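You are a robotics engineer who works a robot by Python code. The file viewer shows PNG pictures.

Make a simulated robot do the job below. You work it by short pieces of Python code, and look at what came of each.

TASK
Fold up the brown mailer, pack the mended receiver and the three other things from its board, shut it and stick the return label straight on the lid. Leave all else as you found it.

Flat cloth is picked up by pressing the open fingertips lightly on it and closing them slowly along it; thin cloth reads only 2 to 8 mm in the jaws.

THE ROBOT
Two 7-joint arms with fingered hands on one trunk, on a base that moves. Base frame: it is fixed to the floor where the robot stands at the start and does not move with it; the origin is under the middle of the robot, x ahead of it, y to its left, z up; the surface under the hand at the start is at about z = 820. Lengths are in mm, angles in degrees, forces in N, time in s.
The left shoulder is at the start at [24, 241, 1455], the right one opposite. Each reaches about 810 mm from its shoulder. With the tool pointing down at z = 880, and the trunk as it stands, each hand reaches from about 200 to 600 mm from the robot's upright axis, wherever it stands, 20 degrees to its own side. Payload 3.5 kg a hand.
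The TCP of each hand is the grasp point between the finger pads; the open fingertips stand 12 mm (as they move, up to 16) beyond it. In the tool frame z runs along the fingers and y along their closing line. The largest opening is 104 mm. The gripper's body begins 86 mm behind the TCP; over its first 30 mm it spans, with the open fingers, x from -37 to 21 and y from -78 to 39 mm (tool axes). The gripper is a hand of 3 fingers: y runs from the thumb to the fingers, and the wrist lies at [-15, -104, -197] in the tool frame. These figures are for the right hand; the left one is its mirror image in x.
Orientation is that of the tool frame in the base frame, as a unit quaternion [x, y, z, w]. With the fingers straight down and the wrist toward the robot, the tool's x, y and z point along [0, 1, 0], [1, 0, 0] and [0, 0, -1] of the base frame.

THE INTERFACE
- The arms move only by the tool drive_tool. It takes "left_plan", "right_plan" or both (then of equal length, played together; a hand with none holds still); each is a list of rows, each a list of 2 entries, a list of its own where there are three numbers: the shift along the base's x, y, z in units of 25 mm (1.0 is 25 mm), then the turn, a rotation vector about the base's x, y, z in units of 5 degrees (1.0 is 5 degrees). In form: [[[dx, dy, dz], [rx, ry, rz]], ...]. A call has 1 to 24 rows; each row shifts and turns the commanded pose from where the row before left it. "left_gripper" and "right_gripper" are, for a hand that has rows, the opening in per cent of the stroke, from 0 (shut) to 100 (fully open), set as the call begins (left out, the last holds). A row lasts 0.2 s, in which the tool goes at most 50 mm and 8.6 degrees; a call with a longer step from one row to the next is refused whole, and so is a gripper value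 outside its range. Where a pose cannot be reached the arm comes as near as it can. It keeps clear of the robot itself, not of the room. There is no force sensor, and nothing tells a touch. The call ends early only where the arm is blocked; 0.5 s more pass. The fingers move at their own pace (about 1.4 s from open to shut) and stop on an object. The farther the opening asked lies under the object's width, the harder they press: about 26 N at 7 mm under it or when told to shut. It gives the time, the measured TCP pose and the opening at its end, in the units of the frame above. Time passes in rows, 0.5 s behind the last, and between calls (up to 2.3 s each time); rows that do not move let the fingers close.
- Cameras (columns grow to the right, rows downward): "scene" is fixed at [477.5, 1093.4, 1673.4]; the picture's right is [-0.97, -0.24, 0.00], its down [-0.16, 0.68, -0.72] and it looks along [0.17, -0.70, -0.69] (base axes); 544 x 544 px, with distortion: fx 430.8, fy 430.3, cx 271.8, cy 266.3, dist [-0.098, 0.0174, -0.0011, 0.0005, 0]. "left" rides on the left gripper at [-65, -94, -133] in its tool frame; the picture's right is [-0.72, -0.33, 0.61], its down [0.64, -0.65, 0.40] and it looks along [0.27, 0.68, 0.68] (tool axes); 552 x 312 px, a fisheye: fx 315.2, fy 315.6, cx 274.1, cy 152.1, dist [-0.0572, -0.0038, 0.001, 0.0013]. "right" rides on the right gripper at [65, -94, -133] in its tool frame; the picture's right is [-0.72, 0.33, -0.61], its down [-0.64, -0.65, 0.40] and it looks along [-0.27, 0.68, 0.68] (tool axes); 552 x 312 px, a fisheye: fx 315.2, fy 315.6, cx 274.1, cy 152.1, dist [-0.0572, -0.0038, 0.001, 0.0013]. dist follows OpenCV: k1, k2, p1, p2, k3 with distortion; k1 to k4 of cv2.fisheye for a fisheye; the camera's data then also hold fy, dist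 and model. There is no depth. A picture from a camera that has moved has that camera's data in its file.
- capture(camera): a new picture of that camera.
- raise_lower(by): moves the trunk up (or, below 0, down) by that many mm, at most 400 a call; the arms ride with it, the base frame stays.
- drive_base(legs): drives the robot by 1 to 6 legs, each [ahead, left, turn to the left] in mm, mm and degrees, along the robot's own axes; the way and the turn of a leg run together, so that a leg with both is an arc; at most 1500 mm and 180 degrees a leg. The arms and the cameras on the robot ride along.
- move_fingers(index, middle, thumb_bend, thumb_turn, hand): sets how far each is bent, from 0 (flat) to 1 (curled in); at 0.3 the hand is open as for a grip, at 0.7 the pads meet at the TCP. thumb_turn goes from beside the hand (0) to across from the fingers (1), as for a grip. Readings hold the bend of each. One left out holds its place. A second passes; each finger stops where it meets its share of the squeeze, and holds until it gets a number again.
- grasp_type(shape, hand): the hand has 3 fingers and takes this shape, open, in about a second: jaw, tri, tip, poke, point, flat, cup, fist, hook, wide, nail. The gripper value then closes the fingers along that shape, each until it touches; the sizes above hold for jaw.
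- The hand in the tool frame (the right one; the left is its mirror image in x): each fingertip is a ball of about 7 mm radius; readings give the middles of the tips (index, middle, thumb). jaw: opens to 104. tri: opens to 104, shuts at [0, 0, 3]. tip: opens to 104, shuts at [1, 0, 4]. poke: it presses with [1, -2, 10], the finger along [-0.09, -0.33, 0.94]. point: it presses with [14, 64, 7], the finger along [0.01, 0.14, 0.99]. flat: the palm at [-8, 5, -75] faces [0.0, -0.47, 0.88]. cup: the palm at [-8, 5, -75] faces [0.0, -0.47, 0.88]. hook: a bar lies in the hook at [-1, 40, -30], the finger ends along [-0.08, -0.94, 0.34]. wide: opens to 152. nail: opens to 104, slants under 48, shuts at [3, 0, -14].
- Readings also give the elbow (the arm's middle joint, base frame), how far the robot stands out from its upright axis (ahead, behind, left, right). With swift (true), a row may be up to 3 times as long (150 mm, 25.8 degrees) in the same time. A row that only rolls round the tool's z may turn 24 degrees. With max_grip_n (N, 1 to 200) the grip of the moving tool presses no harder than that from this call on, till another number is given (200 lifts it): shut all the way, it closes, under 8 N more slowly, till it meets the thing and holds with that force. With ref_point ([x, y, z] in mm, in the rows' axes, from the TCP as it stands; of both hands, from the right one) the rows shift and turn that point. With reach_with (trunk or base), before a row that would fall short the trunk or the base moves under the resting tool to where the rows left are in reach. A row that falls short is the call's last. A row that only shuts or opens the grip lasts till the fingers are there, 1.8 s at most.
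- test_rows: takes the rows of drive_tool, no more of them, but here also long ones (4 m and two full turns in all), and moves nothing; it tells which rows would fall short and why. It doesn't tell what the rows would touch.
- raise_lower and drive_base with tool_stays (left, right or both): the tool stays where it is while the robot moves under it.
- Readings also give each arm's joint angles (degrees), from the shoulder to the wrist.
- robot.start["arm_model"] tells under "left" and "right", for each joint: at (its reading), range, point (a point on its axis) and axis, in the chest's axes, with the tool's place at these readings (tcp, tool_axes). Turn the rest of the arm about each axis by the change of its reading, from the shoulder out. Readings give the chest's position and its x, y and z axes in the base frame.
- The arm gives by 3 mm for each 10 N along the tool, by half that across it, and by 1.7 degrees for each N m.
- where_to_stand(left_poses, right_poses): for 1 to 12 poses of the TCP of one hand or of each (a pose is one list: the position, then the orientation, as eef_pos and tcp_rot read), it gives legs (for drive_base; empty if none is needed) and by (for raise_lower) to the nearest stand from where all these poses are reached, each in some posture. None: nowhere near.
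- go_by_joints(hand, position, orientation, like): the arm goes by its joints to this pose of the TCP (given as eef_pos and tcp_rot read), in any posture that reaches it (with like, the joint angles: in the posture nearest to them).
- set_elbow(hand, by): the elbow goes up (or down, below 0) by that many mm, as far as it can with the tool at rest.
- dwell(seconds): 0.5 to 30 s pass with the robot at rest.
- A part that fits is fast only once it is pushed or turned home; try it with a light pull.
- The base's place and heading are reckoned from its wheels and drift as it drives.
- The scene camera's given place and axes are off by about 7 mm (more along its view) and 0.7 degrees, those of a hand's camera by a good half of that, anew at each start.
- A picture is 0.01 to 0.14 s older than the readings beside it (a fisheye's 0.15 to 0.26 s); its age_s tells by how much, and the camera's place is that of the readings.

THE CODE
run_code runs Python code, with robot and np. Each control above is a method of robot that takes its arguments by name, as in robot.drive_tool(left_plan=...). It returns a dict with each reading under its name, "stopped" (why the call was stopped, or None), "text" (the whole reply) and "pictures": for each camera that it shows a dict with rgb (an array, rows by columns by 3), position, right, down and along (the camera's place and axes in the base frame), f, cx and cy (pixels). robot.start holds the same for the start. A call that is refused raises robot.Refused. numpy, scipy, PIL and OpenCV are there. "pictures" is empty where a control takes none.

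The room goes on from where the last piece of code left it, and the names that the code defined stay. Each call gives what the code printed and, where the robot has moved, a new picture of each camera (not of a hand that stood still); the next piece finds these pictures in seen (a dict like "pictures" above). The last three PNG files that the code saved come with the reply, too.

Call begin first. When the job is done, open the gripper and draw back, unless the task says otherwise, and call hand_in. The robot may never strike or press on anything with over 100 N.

Request:
begin()

```text
The code runs in /workdir/runs/start0.
time_s: 0.0
left_eef_pos: [322.9, 432.5, 1056.5]
left_tcp_rot: [0.707, 0.707, -0.001, 0.0]
left_grip_width: 103.3
left_shape: jaw
left_bend: [0.3, 0.3, 0.3, 0.97]
left_fingertips: [[-6.1, 57.6, 2.7], [10.7, 58.4, 4.2], [0.3, -59.3, 2.6]]
left_joint angles: [-19.8, 24.3, 28.9, 118.2, 39.4, -71.0, -11.8]
left_elbow: [-46.9, 376.7, 1194.3]
right_eef_pos: [377.9, -252.6, 1046.3]
right_tcp_rot: [0.706, 0.708, 0.0, 0.0]
right_grip_width: 103.8
right_shape: jaw
right_bend: [0.3, 0.3, 0.3, 0.97]
right_fingertips: [[6.5, 58.3, 3.1], [-10.6, 59.1, 3.6], [0.0, -58.6, 2.2]]
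right_joint angles: [-7.2, 20.0, -7.1, 123.0, 9.1, -75.5, 17.0]
right_elbow: [16.1, -341.0, 1168.3]
trunk travel left (down, up): [-550.0, 204.0]
robot x, y, heading: [3.4, 0.7, 0.3]
stands out: [454.0, 240.0, 490.0, 404.0]
chest position: [3.6, 0.3, 1455.4]
chest axes: [[0.9999, 0.0, -0.012], [0.0, 1.0, 0.0], [0.012, 0.0, 0.9999]]
at 0 s; pictures: scene, right, left
```

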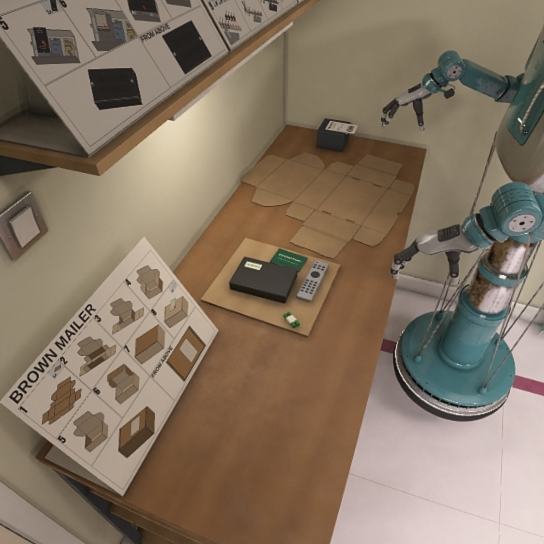

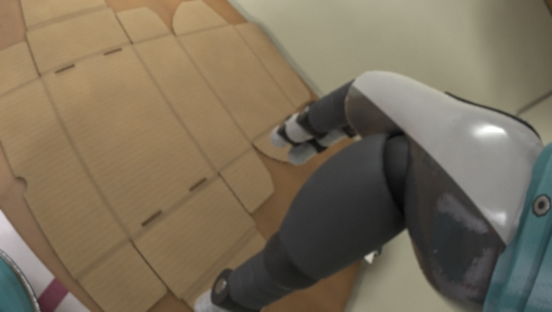

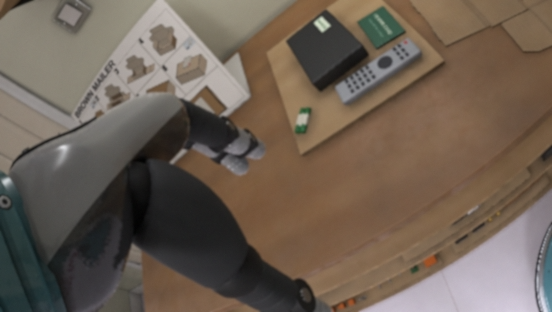

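```python
import numpy as np, cv2, os
from PIL import Image
print(os.getcwd())
print(robot.start.keys())
P=robot.start['pictures']
for k,v in P.items():
    print(k,{kk:(vv if kk!='rgb' else vv.shape) for kk,vv in v.items()})
print(robot.start['arm_model'])
def up(img,box,s,name):
    x0,y0,x1,y1=box
    im=Image.fromarray(np.asarray(img).astype(np.uint8)).crop(box).resize((int((x1-x0)*s),int((y1-y0)*s)),Image.LANCZOS)
    im.save(name)
up(P['scene']['rgb'],(0,225,230,505),4,'a.png')
up(P['scene']['rgb'],(190,100,430,350),4,'b.png')
up(P['scene']['rgb'],(0,0,330,170),3,'c.png')
```

```text
/workdir/runs/start0
dict_keys(['stopped', 'text', 'time_s', 'left_eef_pos', 'left_tcp_rot', 'left_grip_width', 'left_shape', 'left_bend', 'left_fingertips', 'left_joint angles', 'left_elbow', 'right_eef_pos', 'right_tcp_rot', 'right_grip_width', 'right_shape', 'right_bend', 'right_fingertips', 'right_joint angles', 'right_elbow', 'trunk travel left (down, up)', 'robot x, y, heading', 'stands out', 'chest position', 'chest axes', 'pictures', 'arm_model'])
scene {'position': array([ 477.5, 1093.4, 1673.4]), 'right': array([-0.9716, -0.2366,  0.    ]), 'down': array([-0.1643,  0.675 , -0.7193]), 'along': array([ 0.1702, -0.6989, -0.6947]), 'f': 430.8, 'cx': 271.8, 'cy': 266.3, 'fy': 430.3, 'dist': array([-0.098 ,  0.0174, -0.0011,  0.0005,  0.    ]), 'model': 'radial', 'age_s': 0.029, 'rgb': (544, 544, 3)}
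right {'position': array([ 284.5, -189. , 1178.7]), 'right': array([ 0.3269, -0.7191,  0.6133]), 'down': array([-0.6526, -0.6412, -0.404 ]), 'along': array([ 0.6836, -0.2681, -0.6788]), 'f': 315.2, 'cx': 274.1, 'cy': 152.1, 'fy': 315.6, 'dist': array([-0.0572, -0.0038,  0.001 ,  0.0013]), 'model': 'fisheye', 'age_s': 0.223, 'rgb': (312, 552, 3)}
left {'position': array([ 227.5,  367.2, 1189.1]), 'right': array([-0.3263, -0.7187, -0.6141]), 'down': array([-0.6526,  0.6412, -0.4037]), 'along': array([ 0.6838,  0.2691, -0.6782]), 'f': 315.2, 'cx': 274.1, 'cy': 152.1, 'fy': 315.6, 'dist': array([-0.0572, -0.0038,  0.001 ,  0.0013]), 'model': 'fisheye', 'age_s': 0.22, 'rgb': (312, 552, 3)}
{'left': {'at': [-19.78, 24.28, 28.89, 118.17, 39.45, -71.02, -11.84], 'range': [[-66.0, 170.0], [-23.0, 147.0], [-147.0, 147.0], [2.0, 144.0], [-164.0, 164.0], [-115.0, 115.0], [-172.0, 172.0]], 'point': [[20.0, 173.5, 0.0], [20.0, 240.5, 0.0], [-7.9, 277.7, -77.6], [-47.4, 377.2, -261.9], [39.8, 410.8, -257.6], [216.1, 447.6, -199.2], [249.7, 447.6, -242.7]], 'axis': [[0.0, -1.0, 0.0], [0.941, 0.0, -0.3384], [0.3085, -0.4112, 0.8578], [0.3327, -0.7982, -0.5022], [-0.9312, -0.1941, -0.3086], [0.1624, -0.9787, 0.1254], [-0.6114, 0.0, 0.7913]], 'slides': [False, False, False, False, False, False, False], 'tcp': [322.9, 432.5, -395.1], 'tool_axes': [[0.0, 1.0, 0.0], [0.9999, 0.0, 0.0121], [0.0121, 0.0, -0.9999]]}, 'right': {'at': [-7.17, 20.0, -7.07, 122.97, 9.14, -75.54, 16.97], 'range': [[-66.0, 170.0], [-23.0, 147.0], [-147.0, 147.0], [2.0, 144.0], [-164.0, 164.0], [-115.0, 115.0], [-172.0, 172.0]], 'point': [[20.0, -173.5, 0.0], [20.0, -240.5, 0.0], [9.4, -271.5, -84.4], [12.7, -340.3, -286.0], [104.1, -321.5, -278.2], [271.8, -267.9, -208.5], [305.4, -267.9, -252.0]], 'axis': [[0.0, -1.0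, 0.0], [-0.9922, 0.0, 0.1249], [-0.1173, -0.342, -0.9324], [0.1646, -0.9326, 0.3213], [0.8855, 0.2832, 0.3683], [0.2315, -0.9563, 0.1786], [0.6112, 0.0001, -0.7915]], 'slides': [False, False, False, False, False, False, False], 'tcp': [378.5, -252.8, -404.5], 'tool_axes': [[-0.0005, 1.0, -0.0002], [0.9999, 0.0005, 0.0118], [0.0118, -0.0002, -0.9999]]}}
at 0 s; pictures: a.png, b.png, c.png
```

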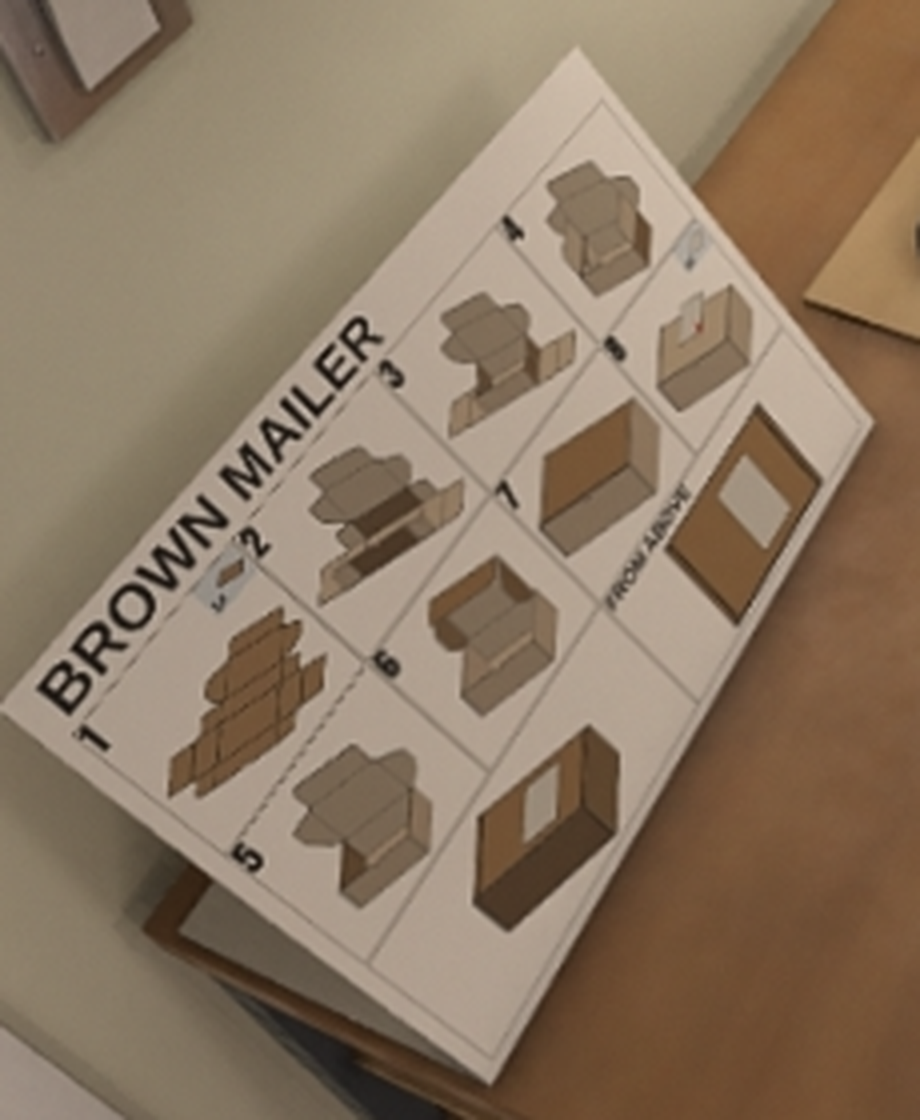

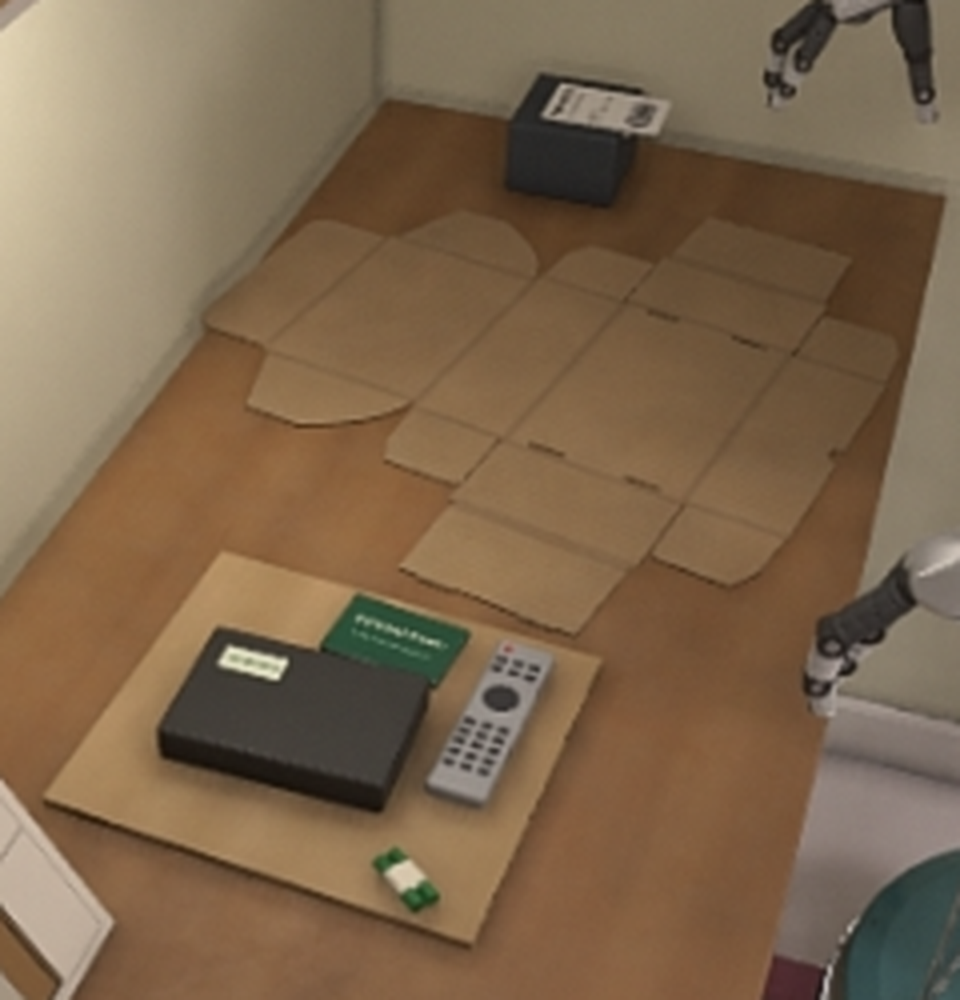

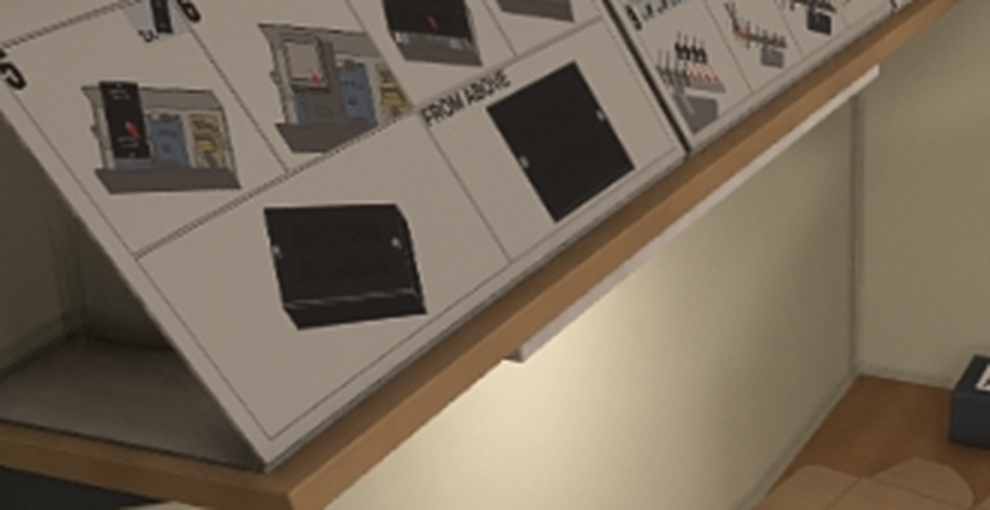

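```python
lib = r'''
import numpy as np, cv2, os, time, pickle
from PIL import Image, ImageDraw
from scipy.spatial.transform import Rotation as Rot, Slerp
np.set_printoptions(precision=1, suppress=True, linewidth=150)
def camR(c): 
    M=np.array([c['right'],c['down'],c['along']],float)
    u,s,vt=np.linalg.svd(M); return u@vt
def proj(c,X):
    X=np.atleast_2d(np.asarray(X,float)); q=(X-np.asarray(c['position']))@camR(c).T
    d=c['dist']
    if c['model']=='fisheye':
        r=np.hypot(q[:,0],q[:,1])+1e-12; th=np.arctan2(r,q[:,2])
        thc=np.minimum(th,1.3)
        td=thc*(1+d[0]*thc**2+d[1]*thc**4+d[2]*thc**6+d[3]*thc**8)+(th-thc)
        x=td*q[:,0]/r; y=td*q[:,1]/r
    else:
        z=np.maximum(q[:,2],1e-6); a=q[:,0]/z; b=q[:,1]/z; r2=np.minimum(a*a+b*b,2.0)
        k=1+d[0]*r2+d[1]*r2*r2+d[4]*r2**3
        x=a*k+2*d[2]*a*b+d[3]*(r2+2*a*a); y=b*k+d[2]*(r2+2*b*b)+2*d[3]*a*b
    return np.stack([c['f']*x+c['cx'],c['fy']*y+c['cy']],1)
def ray(c,uv):
    uv=np.atleast_2d(np.asarray(uv,float)).reshape(-1,1,2)
    K=np.array([[c['f'],0,c['cx']],[0,c['fy'],c['cy']],[0,0,1]],float)
    if c['model']=='fisheye':
        n=cv2.fisheye.undistortPoints(uv,K,np.asarray(c['dist'],float).reshape(4,1))
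    else:
        n=cv2.undistortPointsIter(uv,K,np.asarray(c['dist'],float),None,None,(3,50,1e-9))
    n=n.reshape(-1,2); v=np.c_[n,np.ones(len(n))]@camR(c)
    return v/np.linalg.norm(v,axis=1)[:,None]
def onz(c,uv,z):
    v=ray(c,uv); p=np.asarray(c['position'],float)
    return p+v*((z-p[2])/v[:,2])[:,None]
def onplane(c,uv,ax,val):
    v=ray(c,uv); p=np.asarray(c['position'],float)
    return p+v*((val-p[ax])/v[:,ax])[:,None]
def tri(obs):
    A=np.zeros((3,3));b=np.zeros(3);L=[]
    for c,uv in obs:
        v=ray(c,uv)[0];p=np.asarray(c['position'],float);M=np.eye(3)-np.outer(v,v);A+=M;b+=M@p;L.append((M,p))
    X=np.linalg.solve(A,b)
    return X,[float(np.round(np.linalg.norm(M@(X-p)),1)) for M,p in L]
def up(img,box,s,name,grid=0):
    if isinstance(img,dict): img=img['rgb']
    if box is None: box=(0,0,img.shape[1],img.shape[0])
    x0,y0,x1,y1=box
    im=Image.fromarray(np.asarray(img).astype(np.uint8)).crop(box).resize((int((x1-x0)*s),int((y1-y0)*s)),Image.LANCZOS)
    if grid:
        d=ImageDraw.Draw(im)
        for x in range((x0//grid+1)*grid,x1,grid):
            X=(x-x0+.5)*s; d.line([X,0,X,8],fill=(255,255,0)); d.text((X+2,8),str(x),fill=(255,255,0))
            for y in range((y0//grid+1)*grid,y1,grid):
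                Y=(y-y0+.5)*s; d.ellipse([X-1,Y-1,X+1,Y+1],fill=(0,255,255))
        for y in range((y0//grid+1)*grid,y1,grid):
            Y=(y-y0+.5)*s; d.line([0,Y,8,Y],fill=(255,255,0)); d.text((10,Y-5),str(y),fill=(255,255,0))
    if name: im.save(name)
    return im
def ortho(c,xr,yr,z,s,name=None,grid=50,gain=1.0):
    # picture: up = +x, left = +y
    H=int((xr[1]-xr[0])*s);W=int((yr[1]-yr[0])*s)
    xs=xr[1]-(np.arange(H)+.5)/s; ys=yr[1]-(np.arange(W)+.5)/s
    XX,YY=np.meshgrid(xs,ys,indexing='ij')
    uv=proj(c,np.c_[XX.ravel(),YY.ravel(),np.full(XX.size,z)]).reshape(H,W,2).astype(np.float32)
    o=cv2.remap(np.asarray(c['rgb']).astype(np.uint8),uv[...,0],uv[...,1],cv2.INTER_CUBIC)
    o=np.clip(o*float(gain),0,255).astype(np.uint8)
    im=Image.fromarray(o)
    if grid:
        d=ImageDraw.Draw(im)
        for x in range(int(np.ceil(xr[0]/grid))*grid,int(xr[1])+1,grid):
            V=(xr[1]-x)*s; d.text((2,V-5),str(x),fill=(255,255,0))
            for y in range(int(np.ceil(yr[0]/grid))*grid,int(yr[1])+1,grid):
                U=(yr[1]-y)*s; d.line([U-3,V,U+3,V],fill=(0,255,255)); d.line([U,V-3,U,V+3],fill=(0,255,255))
        for y in range(int(np.ceil(yr[0]/grid))*grid,int(yr[1])+1,grid):
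            d.text(((yr[1]-y)*s-8,2),str(y),fill=(255,255,0))
    if name: im.save(name)
    return im
'''
open('/workdir/lib1.py','w').write(lib); exec(lib)
P0=robot.start['pictures']
ortho(P0['scene'],(150,950),(-750,650),820,0.9,'a.png')
ortho(P0['right'],(150,950),(-750,50),820,1.2,'b.png')
ortho(P0['left'],(150,950),(-200,700),820,1.1,'c.png')
```

```text
at 0 s; pictures: a.png, b.png, c.png
```

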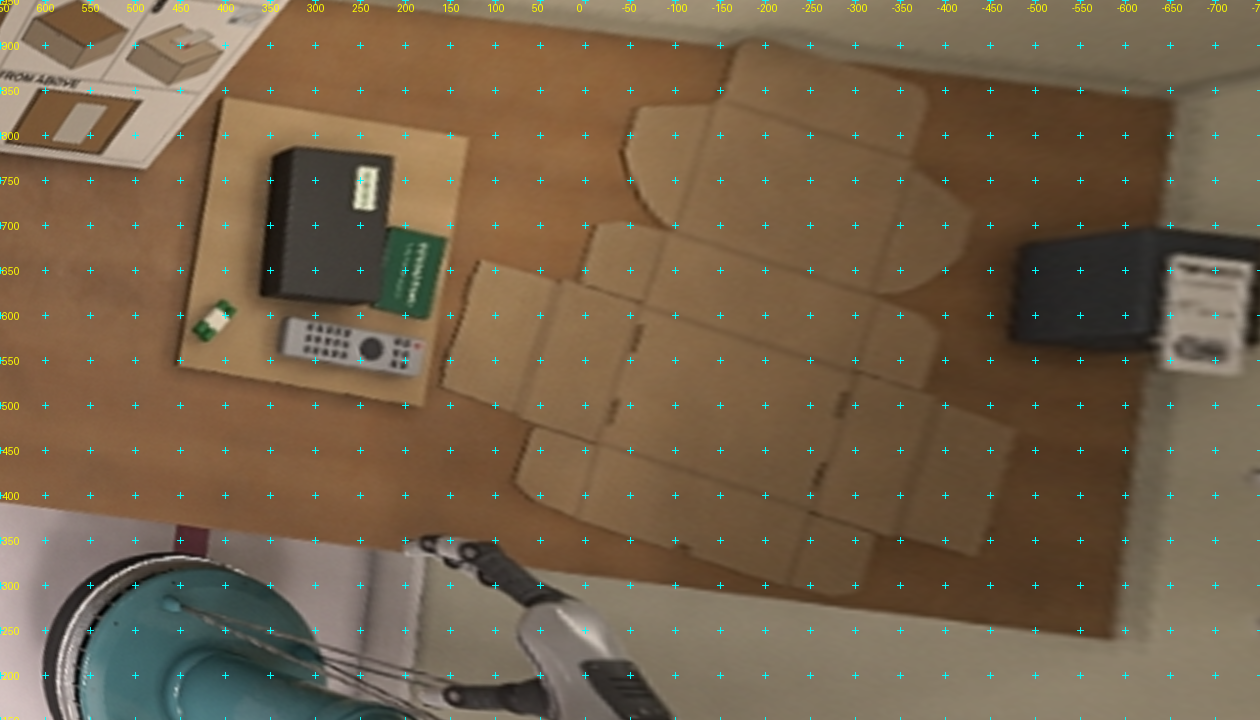

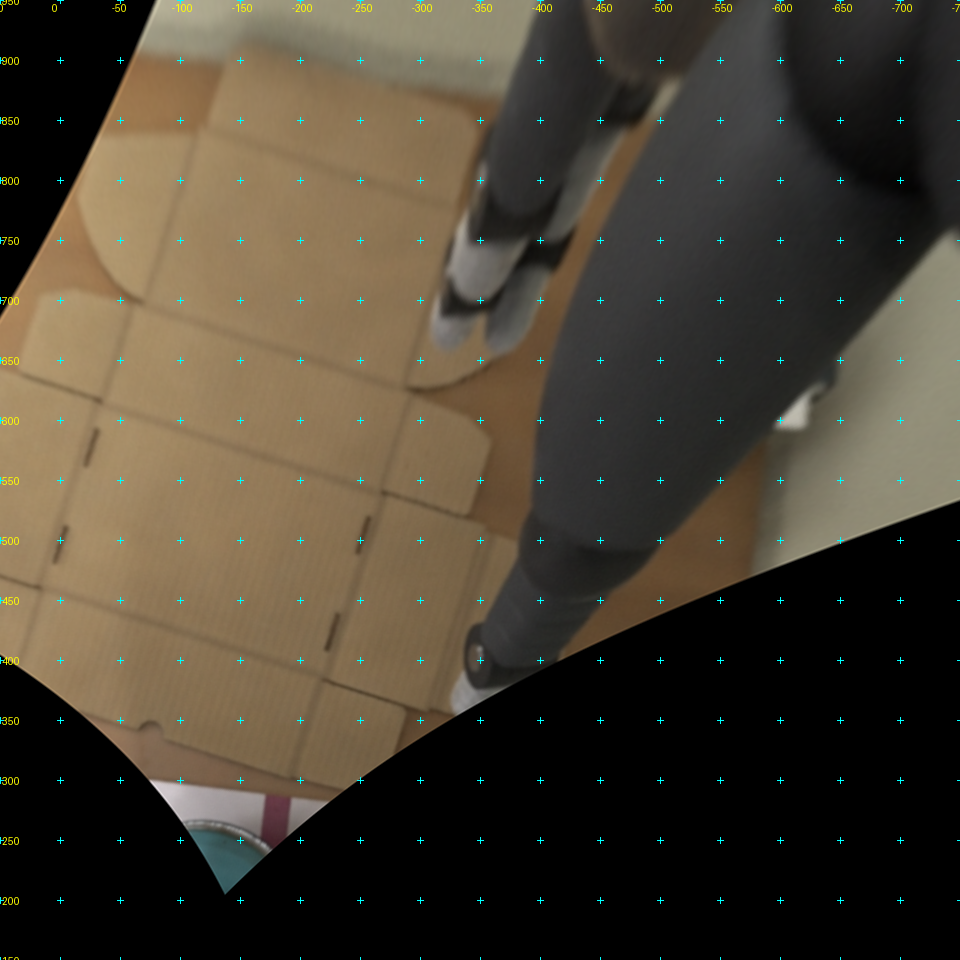

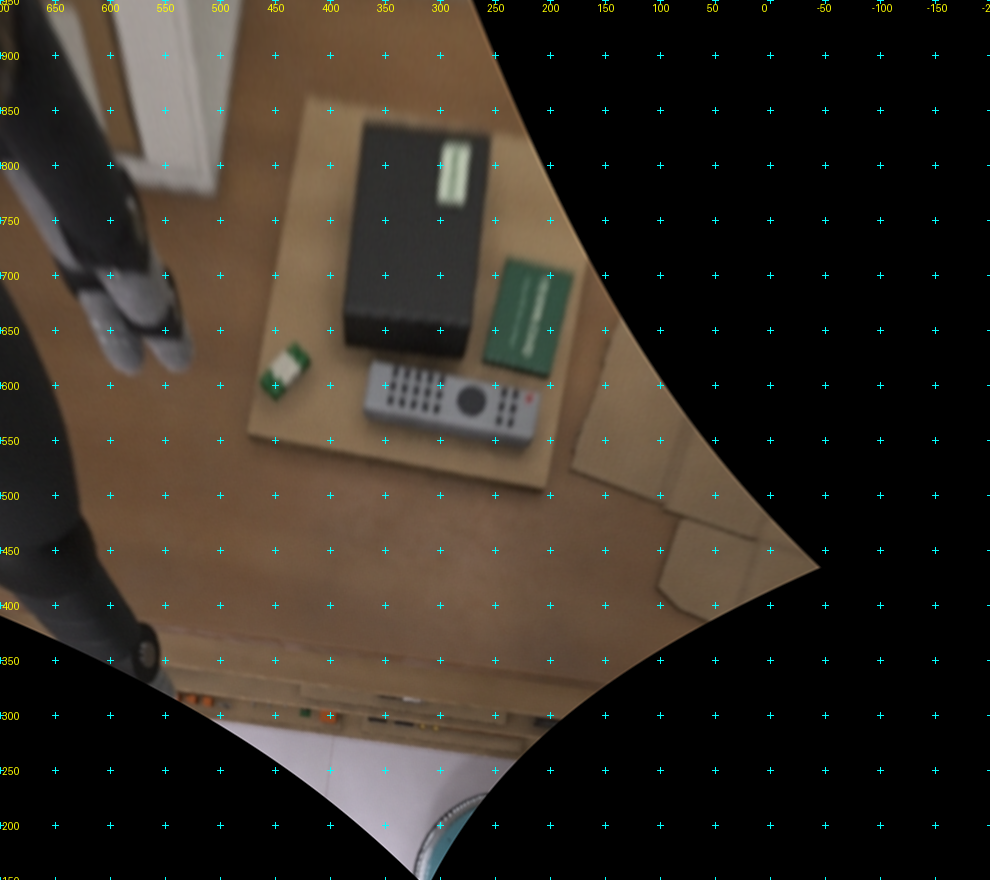

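```python
lib2 = r'''
RD=np.array([[0,1,0],[1,0,0],[0,0,-1.]]).T
def Rz(a): return Rot.from_euler('z',a,degrees=True).as_matrix()
def Ry(a): return Rot.from_euler('y',a,degrees=True).as_matrix()
def Rx(a): return Rot.from_euler('x',a,degrees=True).as_matrix()
def Rv(ax,a):
    ax=np.asarray(ax,float); return Rot.from_rotvec(ax/np.linalg.norm(ax)*np.radians(a)).as_matrix()
def V(*a): return np.array(a,float)
def unit(v): v=np.asarray(v,float); return v/np.linalg.norm(v)
def meas(h,r=None):
    r=r or S['last']; return np.array(r[h+'_eef_pos'],float),Rot.from_quat(r[h+'_tcp_rot']).as_matrix()
def tips(h,r=None):
    r=r or S['last']; p,R=meas(h,r); return p+np.array(r[h+'_fingertips'])@R.T
def sync(hs=('left','right')):
    if isinstance(hs,str): hs=[hs]
    for h in hs: cmd[h]=meas(h)
def take(r):
    if 'left_eef_pos' in r: S['last']=r
    return r
def ang(Ra,Rb): return np.degrees(np.linalg.norm(Rot.from_matrix(Rb@Ra.T).as_rotvec()))
def stat(hs=('left','right')):
    if isinstance(hs,str): hs=[hs]
    r=S['last']
    for h in hs:
        p,R=meas(h); print(h,'p',p,'err',p-cmd[h][0],'a %.1f'%ang(R,cmd[h][1]),'w',r[h+'_grip_width'],r[h+'_shape'],'q',np.round(r[h+'_joint angles']).astype(int).tolist(),'elb',np.round(r[h+'_elbow']).astype(int).tolist())
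def interp(start,wps,v,w):
    out=[];p0,R0=start
    for p1,R1 in wps:
        p1=p0 if p1 is None else np.asarray(p1,float); R1=R0 if R1 is None else R1
        rv=Rot.from_matrix(R1@R0.T).as_rotvec()
        n=max(1,int(np.ceil(max(np.linalg.norm(p1-p0)/v,np.degrees(np.linalg.norm(rv))/w)-1e-9)))
        for i in range(1,n+1): out.append((p0+(p1-p0)*i/n,Rot.from_rotvec(rv*i/n).as_matrix()@R0))
        p0,R0=p1,R1
    return out
def torows(start,seq):
    rows=[];p0,R0=start
    for p,R in seq:
        rows.append([((p-p0)/25).tolist(),(np.degrees(Rot.from_matrix(R@R0.T).as_rotvec())/5).tolist()]); p0,R0=p,R
    return rows
def play(seqs,grip=None,tol=None,**kw):
    n=max(len(s) for s in seqs.values())
    seqs={h:list(s)+[s[-1]]*(n-len(s)) for h,s in seqs.items()}
    for i in range(0,n,24):
        a=dict(kw)
        for h,s in seqs.items():
            a[h+'_plan']=torows(cmd[h],s[i:i+24])
            if grip and h in grip and grip[h] is not None and i==0: a[h+'_gripper']=grip[h]
        r=take(robot.drive_tool(**a))
        for h,s in seqs.items(): cmd[h]=s[i:i+24][-1]
        if r['stopped']:
            print('STOPPED',r['stopped']); stat(list(seqs)); sync(list(seqs)); raise RuntimeError('stopped')
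    return r
def path(h,wps,v=35,w=7,g=None,**kw):
    return play({h:interp(cmd[h],wps,v,w)},{h:g},**kw)
def go(h,p=None,R=None,v=35,w=7,g=None,**kw): return path(h,[(p,R)],v,w,g,**kw)
def rel(h,d,v=35,g=None,**kw): return go(h,cmd[h][0]+np.asarray(d,float),None,v,7,g,**kw)
def grip(h,g,**kw): return play({h:[cmd[h]]},{h:g},**kw)
def shape(h,s): return take(robot.grasp_type(shape=s,hand=h))
def fing(h,**k): return take(robot.move_fingers(hand=h,**k))
def test(h,wps):
    seq=[];p0,R0=cmd[h]
    for p,R in wps:
        p0=p0 if p is None else np.asarray(p,float);R0=R0 if R is None else R;seq.append((p0,R0))
    r=robot.test_rows(**{h+'_plan':torows(cmd[h],seq)}); return r['text']
def cap(c,tag=None):
    r=robot.capture(camera=c); take(r); pic=r['pictures'][c]
    if c!='scene' : pic['tcp']=meas(c); pic['hand']=c
    if tag: PIC[tag]=pic
    return pic
def quat(R): return Rot.from_matrix(R).as_quat().tolist()
def gj(h,p,R,like=None):
    k=dict(hand=h,position=list(map(float,p)),orientation=quat(R))
    if like is not None: k['like']=list(map(float,like))
    r=take(robot.go_by_joints(**k)); sync(); return r
'''
open('/workdir/lib2.py','w').write(lib2); exec(lib2)
S={'last':robot.start}; cmd={}; PIC={'s0':P0['scene'],'r0':P0['right'],'l0':P0['left']}; sync()
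for h in('left','right'):
    PIC[h[0]+'0']['tcp']=meas(h);PIC[h[0]+'0']['hand']=h
CT={}
for h in('left','right'):
    p,R=meas(h); c=P0[h]; CT[h]=(R.T@(c['position']-p),camR(c)@R); print(h,CT[h][0]); print(np.round(CT[h][1],3).tolist())
print(onz(P0['scene'],[(218,331),(123,496)],820))
print(tri([(P0['scene'],(144,237)),(P0['left'],(162,0))]), tri([(P0['scene'],(218,331)),(P0['left'],(250,95))]))
print(test('left',[(V(450,560,1100),Rz(-20)@Ry(-25)@RD)]))
```

```text
left [ -65.5  -95.6 -132.4]
[[-0.718, -0.325, 0.616], [0.642, -0.652, 0.404], [0.27, 0.685, 0.677]]
right [  63.9  -93.2 -132.4]
[[-0.72, 0.325, -0.613], [-0.639, -0.654, 0.404], [-0.27, 0.683, 0.679]]
[[761.4 490.8 820. ]
 [811.6 908.5 820. ]]
(array([ 906.6,  482.2, 1082.2]), [4.7, 4.7]) (array([757.3, 499.8, 833.2]), [0.4, 0.4])
every row is in reach
left fingertips at the last pose, as now bent (base frame): [[498.0, 536.0, 1122.0], [505.0, 551.0, 1121.0], [400.0, 578.0, 1073.0]]
at 0 s; pictures: scene
```

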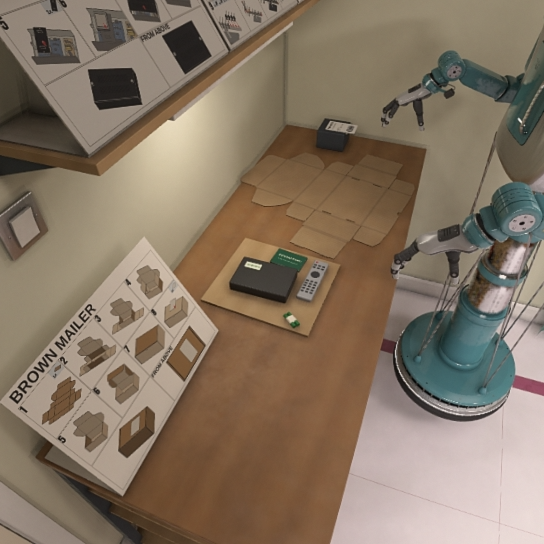

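```python
r=take(robot.drive_base(legs=[[20,380,0]])); sync(); print(r['text'])
def lookpose(h,campos,target,uv,roll_hint):
    # TCP pose: camera at campos, target seen at pixel uv, nearest to orientation roll_hint
    c0=dict(P0[h]); v=ray(c0,uv)[0]; vt=meas(h,robot.start)[1].T@v
    d=unit(np.asarray(target,float)-campos); a=roll_hint@vt
    ax=np.cross(a,d); R=(Rv(ax,np.degrees(np.arctan2(np.linalg.norm(ax),a@d))) if np.linalg.norm(ax)>1e-9 else np.eye(3))@roll_hint
    return np.asarray(campos,float)-R@CT[h][0],R
p,R=lookpose('left',V(540,620,1110),V(850,620,955),(400,140),RD); print(p,R)
print(test('left',[(p,R)]))
```

```text
time_s: 2.7
left_eef_pos: [345.3, 807.7, 1056.7]
left_tcp_rot: [0.709, 0.705, 0.0, -0.001]
left_grip_width: 103.3
left_shape: jaw
left_bend: [0.3, 0.3, 0.3, 0.97]
left_fingertips: [[-6.1, 57.6, 2.7], [10.7, 58.4, 4.2], [0.3, -59.3, 2.6]]
left_joint angles: [-19.8, 24.3, 28.9, 118.2, 39.4, -71.0, -11.8]
left_elbow: [-22.7, 754.9, 1198.0]
right_eef_pos: [397.3, 122.6, 1047.1]
right_tcp_rot: [0.708, 0.706, -0.001, 0.001]
right_grip_width: 103.8
right_shape: jaw
right_bend: [0.3, 0.3, 0.3, 0.97]
right_fingertips: [[6.5, 58.3, 3.1], [-10.6, 59.1, 3.6], [0.0, -58.6, 2.2]]
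right_joint angles: [-7.2, 20.0, -7.1, 123.0, 9.1, -75.5, 17.0]
right_elbow: [34.3, 35.7, 1168.8]
trunk travel left (down, up): [-550.0, 205.0]
robot x, y, heading: [23.6, 377.3, -0.3]
stands out: [454.0, 240.0, 490.0, 403.0]
chest position: [25.4, 377.1, 1454.7]
chest axes: [[0.9999, -0.0048, -0.0121], [0.0047, 1.0, -0.0008], [0.0121, 0.0007, 0.9999]]
[ 686.6  694.9 1048.1] [[-0.1  0.9  0.5]
 [ 1.   0.   0. ]
 [ 0.   0.5 -0.9]]
every row is in reach
left fingertips at the last pose, as now bent (base frame): [[738.0, 691.0, 1076.0], [739.0, 708.0, 1076.0], [638.0, 692.0, 1015.0]]
at 3 s; pictures: scene, right, left
```

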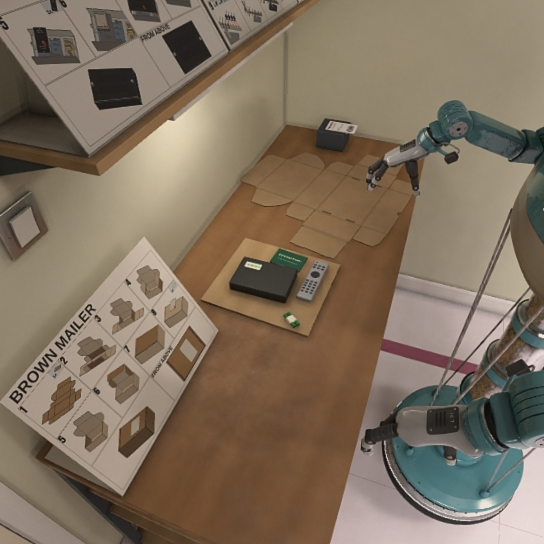

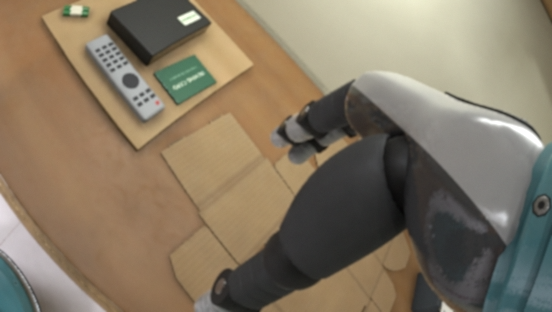

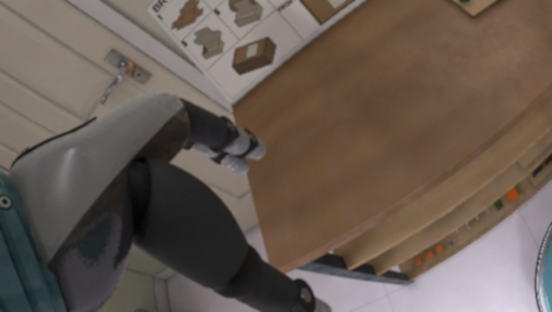

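```python
p,R=lookpose('left',V(580,600,1090),V(850,610,955),(400,150),RD)
go('left',p,R); c=cap('left','sh1'); stat('left')
def rect(c,O,U,W,s,name=None):
    O,U,W=map(np.asarray,(O,U,W)); w=int(np.linalg.norm(U)*s);h=int(np.linalg.norm(W)*s)
    a,b=np.meshgrid((np.arange(w)+.5)/w,(np.arange(h)+.5)/h)
    X=O+a.reshape(-1,1)*U+b.reshape(-1,1)*W
    uv=proj(c,X).reshape(h,w,2).astype(np.float32)
    im=Image.fromarray(cv2.remap(np.asarray(c['rgb']).astype(np.uint8),uv[...,0],uv[...,1],cv2.INTER_CUBIC))
    if name: im.save(name)
    return im
rect(c,V(957,920,1090),V(-54,-440,0),V(-152,18,-262),3,'a.png')
p,R=lookpose('left',V(590,770,1090),V(870,790,955),(400,150),RD)
go('left',p,R); c=cap('left','sh2'); stat('left')
rect(c,V(957,920,1090),V(-54,-440,0),V(-152,18,-262),3,'b.png')
```

```text
left p [ 728.2  677.7 1032.6] err [ 0.5  0.9 -0.6] a 0.1 w 103.6 jaw q [52, 8, -18, 11, 19, 7, 0] elb [297, 648, 1291]
left p [ 730.   681.8 1033.2] err [  -6.6 -169.7   -3.8] a 2.0 w 103.6 jaw q [53, 8, -22, 10, 21, 8, 2] elb [303, 651, 1294]
at 7 s; pictures: scene, left, a.png, b.png
```

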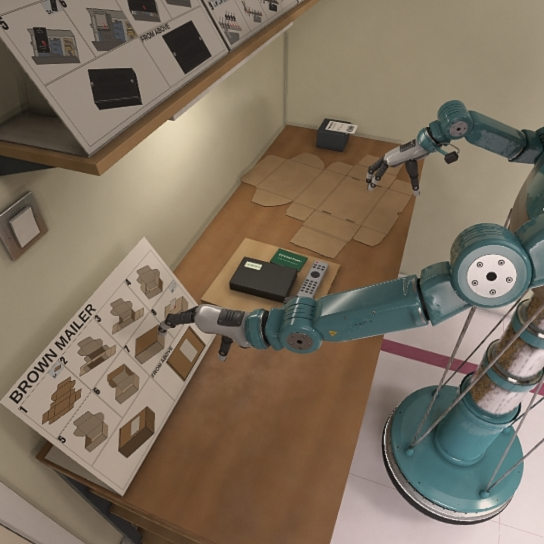

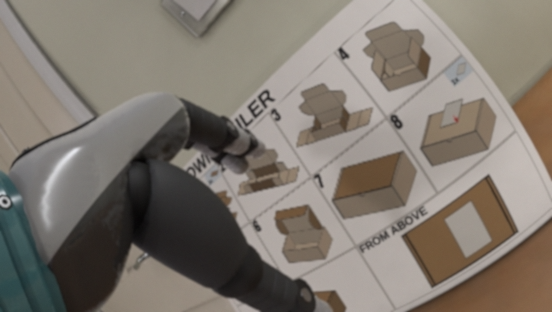

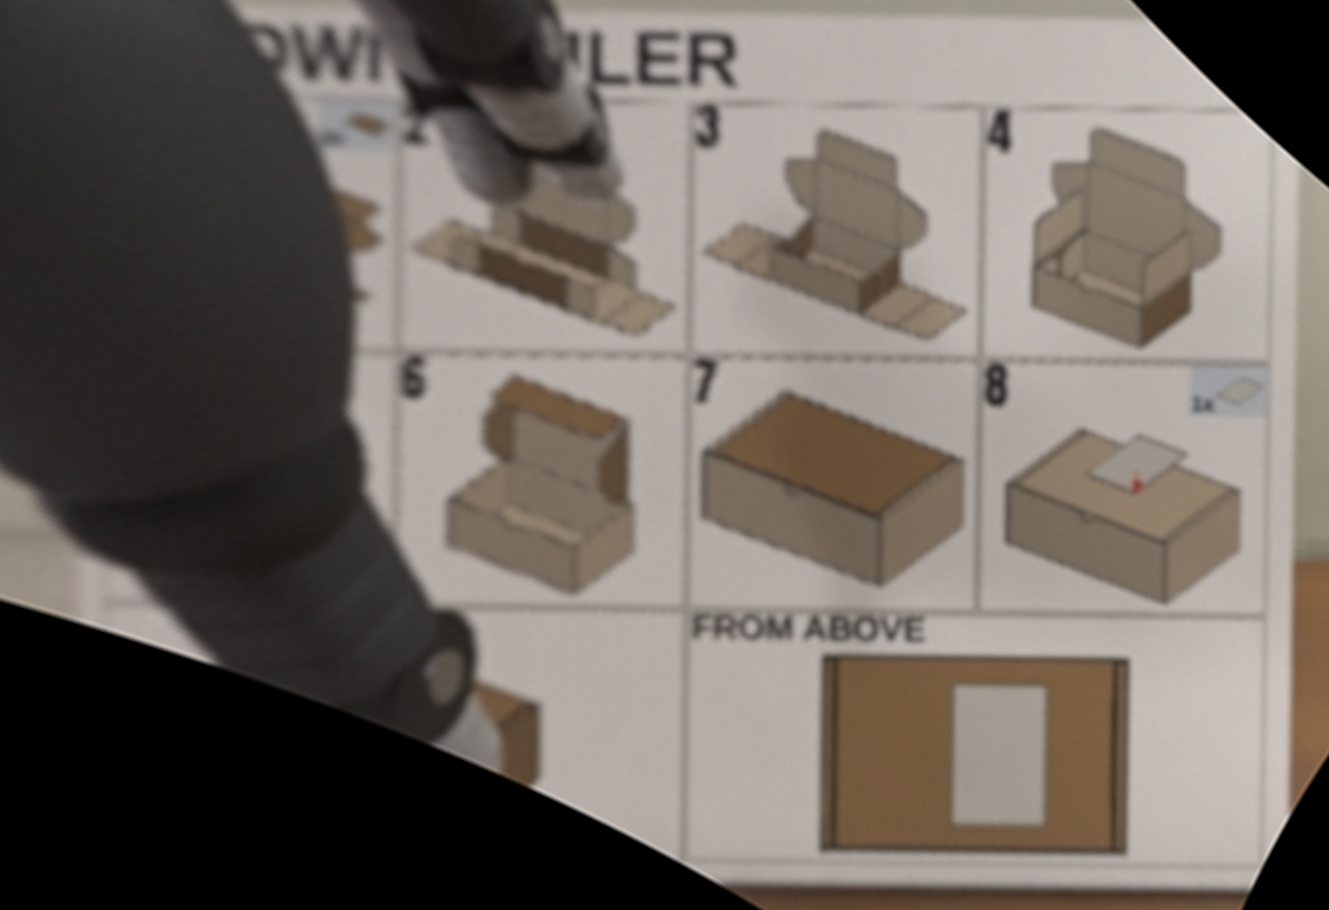

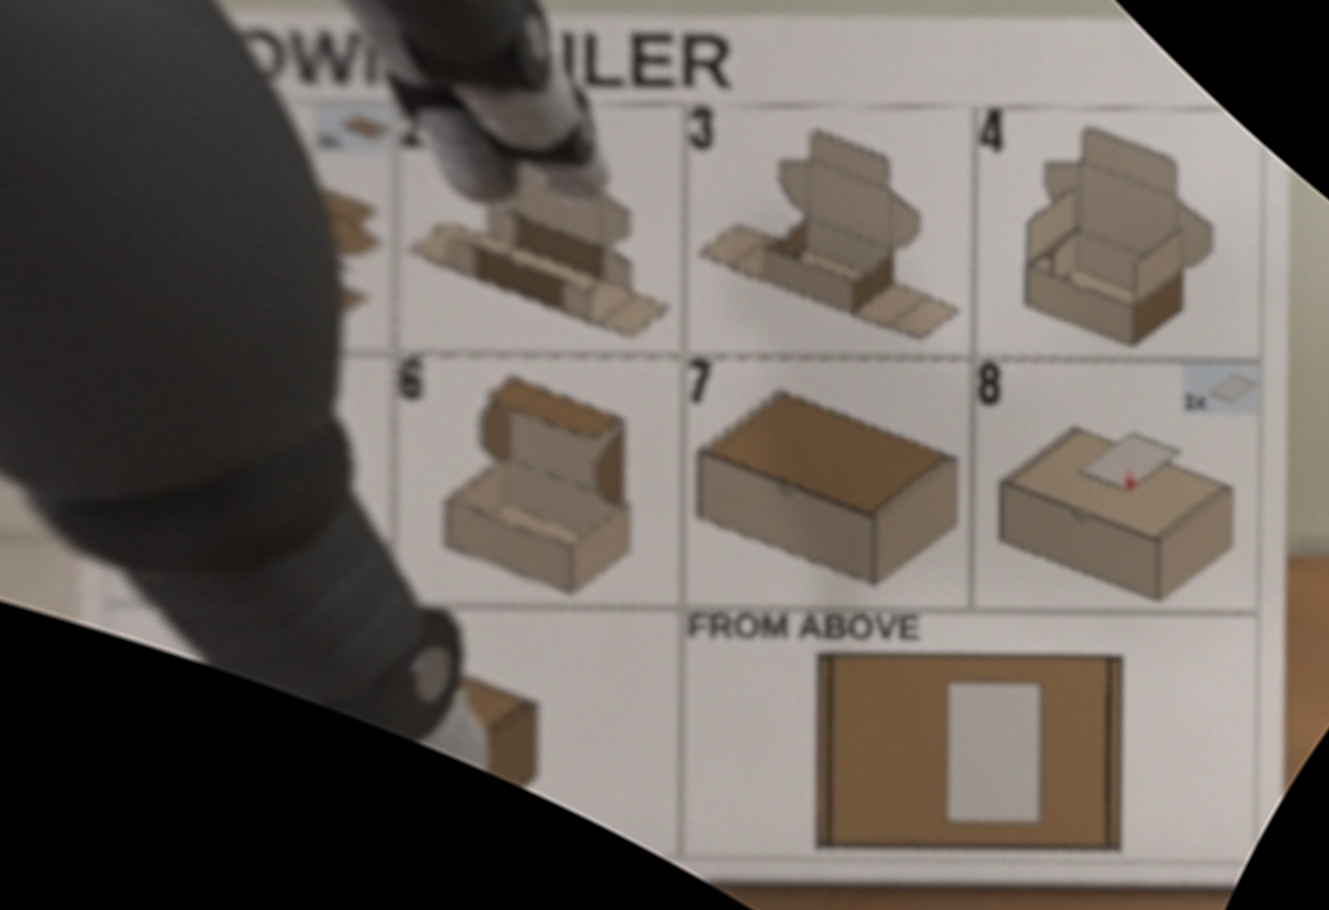

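```python
sync()
r=rel('left',[-30,0,0]); stat('left'); print(r['text'])
```

```text
left p [ 698.1  681.7 1031.3] err [-1.9 -0.1 -1.9] a 0.3 w 103.6 jaw q [35, 14, -17, 45, -18, -10, 39] elb [237, 679, 1228]
time_s: 8.7
left_eef_pos: [698.1, 681.7, 1031.3]
left_tcp_rot: [0.66, 0.696, 0.217, 0.183]
left_grip_width: 103.6
left_shape: jaw
left_bend: [0.3, 0.3, 0.3, 0.97]
left_fingertips: [[-6.1, 57.6, 2.7], [10.7, 58.4, 4.2], [0.3, -59.3, 2.6]]
left_joint angles: [35.3, 13.9, -17.0, 45.3, -18.1, -9.6, 39.3]
left_elbow: [237.1, 679.0, 1227.6]
right_eef_pos: [398.7, 121.7, 1046.7]
right_tcp_rot: [0.708, 0.706, 0.0, 0.0]
right_grip_width: 103.8
right_shape: jaw
right_bend: [0.3, 0.3, 0.3, 0.97]
right_fingertips: [[6.5, 58.3, 3.1], [-10.6, 59.1, 3.6], [0.0, -58.6, 2.2]]
right_joint angles: [-7.2, 20.0, -7.1, 122.9, 9.1, -75.5, 17.0]
right_elbow: [33.0, 35.8, 1168.3]
left joints allow a turn about the tool's z of: [40.0, -20.0]
trunk travel left (down, up): [-550.0, 205.0]
robot x, y, heading: [23.6, 377.6, -0.3]
stands out: [737.0, 240.0, 367.0, 404.0]
chest position: [25.4, 375.8, 1456.1]
chest axes: [[0.9999, -0.0048, -0.012], [0.0048, 1.0, 0.0], [0.012, -0.0001, 0.9999]]
at 9 s; pictures: scene, left
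```

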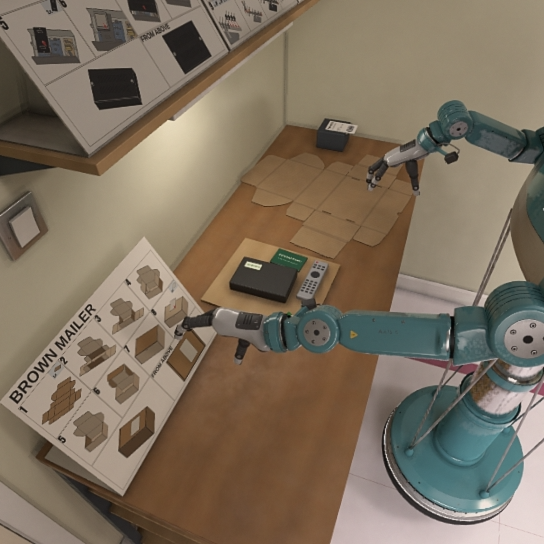

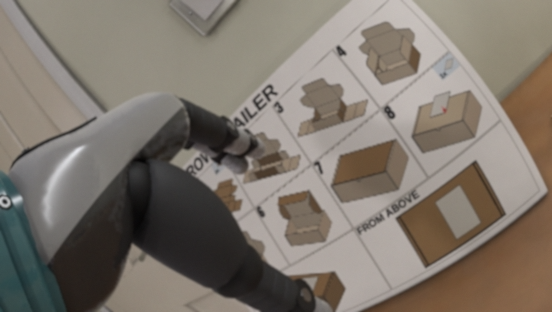

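```python
lib3 = r'''
def play(seqs,grip=None,tol=20,**kw):
    n=max(len(s) for s in seqs.values())
    seqs={h:list(s)+[s[-1]]*(n-len(s)) for h,s in seqs.items()}
    for i in range(0,n,24):
        a=dict(kw)
        for h,s in seqs.items():
            a[h+'_plan']=torows(cmd[h],s[i:i+24])
            if grip and h in grip and grip[h] is not None and i==0: a[h+'_gripper']=grip[h]
        r=take(robot.drive_tool(**a)); S['mv']=r
        for h,s in seqs.items(): cmd[h]=s[i:i+24][-1]
        odd=[l for l in r['text'].split('\n') if l.split(':')[0] not in KNOWN and 'joints allow' not in l]
        if odd: print('NOTE',odd)
        bad=any(np.linalg.norm(meas(h)[0]-cmd[h][0])>tol for h in seqs) or any('short' in l for l in odd)
        if r['stopped'] or bad:
            print('STOPPED',r['stopped'],bad); stat(list(seqs)); sync(list(seqs)); raise RuntimeError('stopped')
    return r
def lookpose(h,campos,target,uv,roll_hint):
    c0=dict(P0[h]); v=ray(c0,uv)[0]; vt=meas(h,robot.start)[1].T@v
    d=unit(np.asarray(target,float)-campos); a=roll_hint@vt
    ax=np.cross(a,d); R=(Rv(ax,np.degrees(np.arctan2(np.linalg.norm(ax),a@d))) if np.linalg.norm(ax)>1e-9 else np.eye(3))@roll_hint
    return np.asarray(campos,float)-R@CT[h][0],R
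def rect(c,O,U,W,s,name=None):
    O,U,W=map(np.asarray,(O,U,W)); w=int(np.linalg.norm(U)*s);h=int(np.linalg.norm(W)*s)
    a,b=np.meshgrid((np.arange(w)+.5)/w,(np.arange(h)+.5)/h)
    X=O+a.reshape(-1,1)*U+b.reshape(-1,1)*W
    uv=proj(c,X).reshape(h,w,2).astype(np.float32)
    im=Image.fromarray(cv2.remap(np.asarray(c['rgb']).astype(np.uint8),uv[...,0],uv[...,1],cv2.INTER_CUBIC))
    if name: im.save(name)
    return im
def sheet(ims,cols,name):
    ims=[i if isinstance(i,Image.Image) else Image.fromarray(np.asarray(i['rgb'] if isinstance(i,dict) else i).astype(np.uint8)) for i in ims]
    w=max(i.width for i in ims);h=max(i.height for i in ims);rows=(len(ims)+cols-1)//cols
    o=Image.new('RGB',(w*cols,h*rows))
    for k,i in enumerate(ims): o.paste(i,((k%cols)*w,(k//cols)*h))
    o.save(name)
def dwell(s=0.5): return take(robot.dwell(seconds=s))
'''
KNOWN=set(l.split(':')[0] for l in r['text'].split('\n'))
open('/workdir/lib3.py','w').write(lib3); exec(lib3)
go('left',V(520,600,1060),RD)
go('right',V(400,0,1060),RD)
tg=V(680,320,830)
for i,(cp,hint) in enumerate([(V(480,420,1130),RD),(V(560,330,1130),RD),(V(420,480,1060),Rz(-20)@RD)]):
    p,R=lookpose('left',cp,tg,(380,130),hint); t=test('left',[(p,R)]); print(p,t[:150])
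    if t.startswith('every'):
        go('left',p,R); dwell(); cap('left','bl%d'%i); stat('left')
go('left',V(430,700,1060),RD)
for i,(cp,hint) in enumerate([(V(480,220,1130),RD),(V(560,300,1130),RD),(V(440,130,1060),Rz(20)@RD)]):
    p,R=lookpose('right',cp,tg,(170,130),hint); t=test('right',[(p,R)]); print(p,t[:150])
    if t.startswith('every'):
        go('right',p,R); dwell(); cap('right','br%d'%i); stat('right')
sheet([PIC[k] for k in ['bl0','br0','bl1','br1','bl2','br2'] if k in PIC],2,'a.png')
```

```text
[577.5 444.4 985.7] every row is in reach
left fingertips at the last pose, as now bent (base frame): [[634.0, 429.0, 983.0], [637.0, 445.0, 978.0], [519.0, 452.0, 984.0]
left p [578.3 442.2 985.1] err [ 0.8 -2.2 -0.6] a 0.2 w 103.6 jaw q [36, 7, -40, 60, 21, -49, 28] elb [239, 634, 1223]
[621.9 395.1 978.7] left hand would fall short: row 1 (row 1: the arm is stretched; short by 23.0 mm and 6.0 degrees; the last pose is in reach with the trunk moved by -2
[561.1 474.7 955.1] every row is in reach
left fingertips at the last pose, as now bent (base frame): [[610.0, 446.0, 969.0], [619.0, 461.0, 967.0], [510.0, 496.0, 936.0]
left p [561.4 473.2 954.7] err [ 0.3 -1.5 -0.4] a 0.2 w 103.6 jaw q [28, 19, -48, 66, 28, -21, 14] elb [198, 693, 1204]
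[574.8 197.5 985.7] every row is in reach
right fingertips at the last pose, as now bent (base frame): [[630.0, 212.0, 982.0], [634.0, 196.0, 978.0], [516.0, 189.0, 984.0
right p [573.4 198.9 986. ] err [-1.4  1.4  0.3] a 0.2 w 103.8 jaw q [28, 11, -18, 66, 27, -54, 4] elb [207, 85, 1205]
[620.2 242.2 977.3] right hand would fall short: row 1 (row 1: the arm is stretched; short by 6.0 mm and 1.0 degrees; the last pose is in reach with the trunk moved by -1
[573.  151.7 949.9] every row is in reach
right fingertips at the last pose, as now bent (base frame): [[620.0, 182.0, 963.0], [629.0, 168.0, 960.0], [521.0, 127.0, 931.0
right p [573.4 151.1 949.2] err [ 0.4 -0.6 -0.7] a 0.3 w 103.8 jaw q [27, 17, -15, 50, 75, -38, -57] elb [198, 52, 1209]
at 22 s; pictures: scene, right, left, a.png
```

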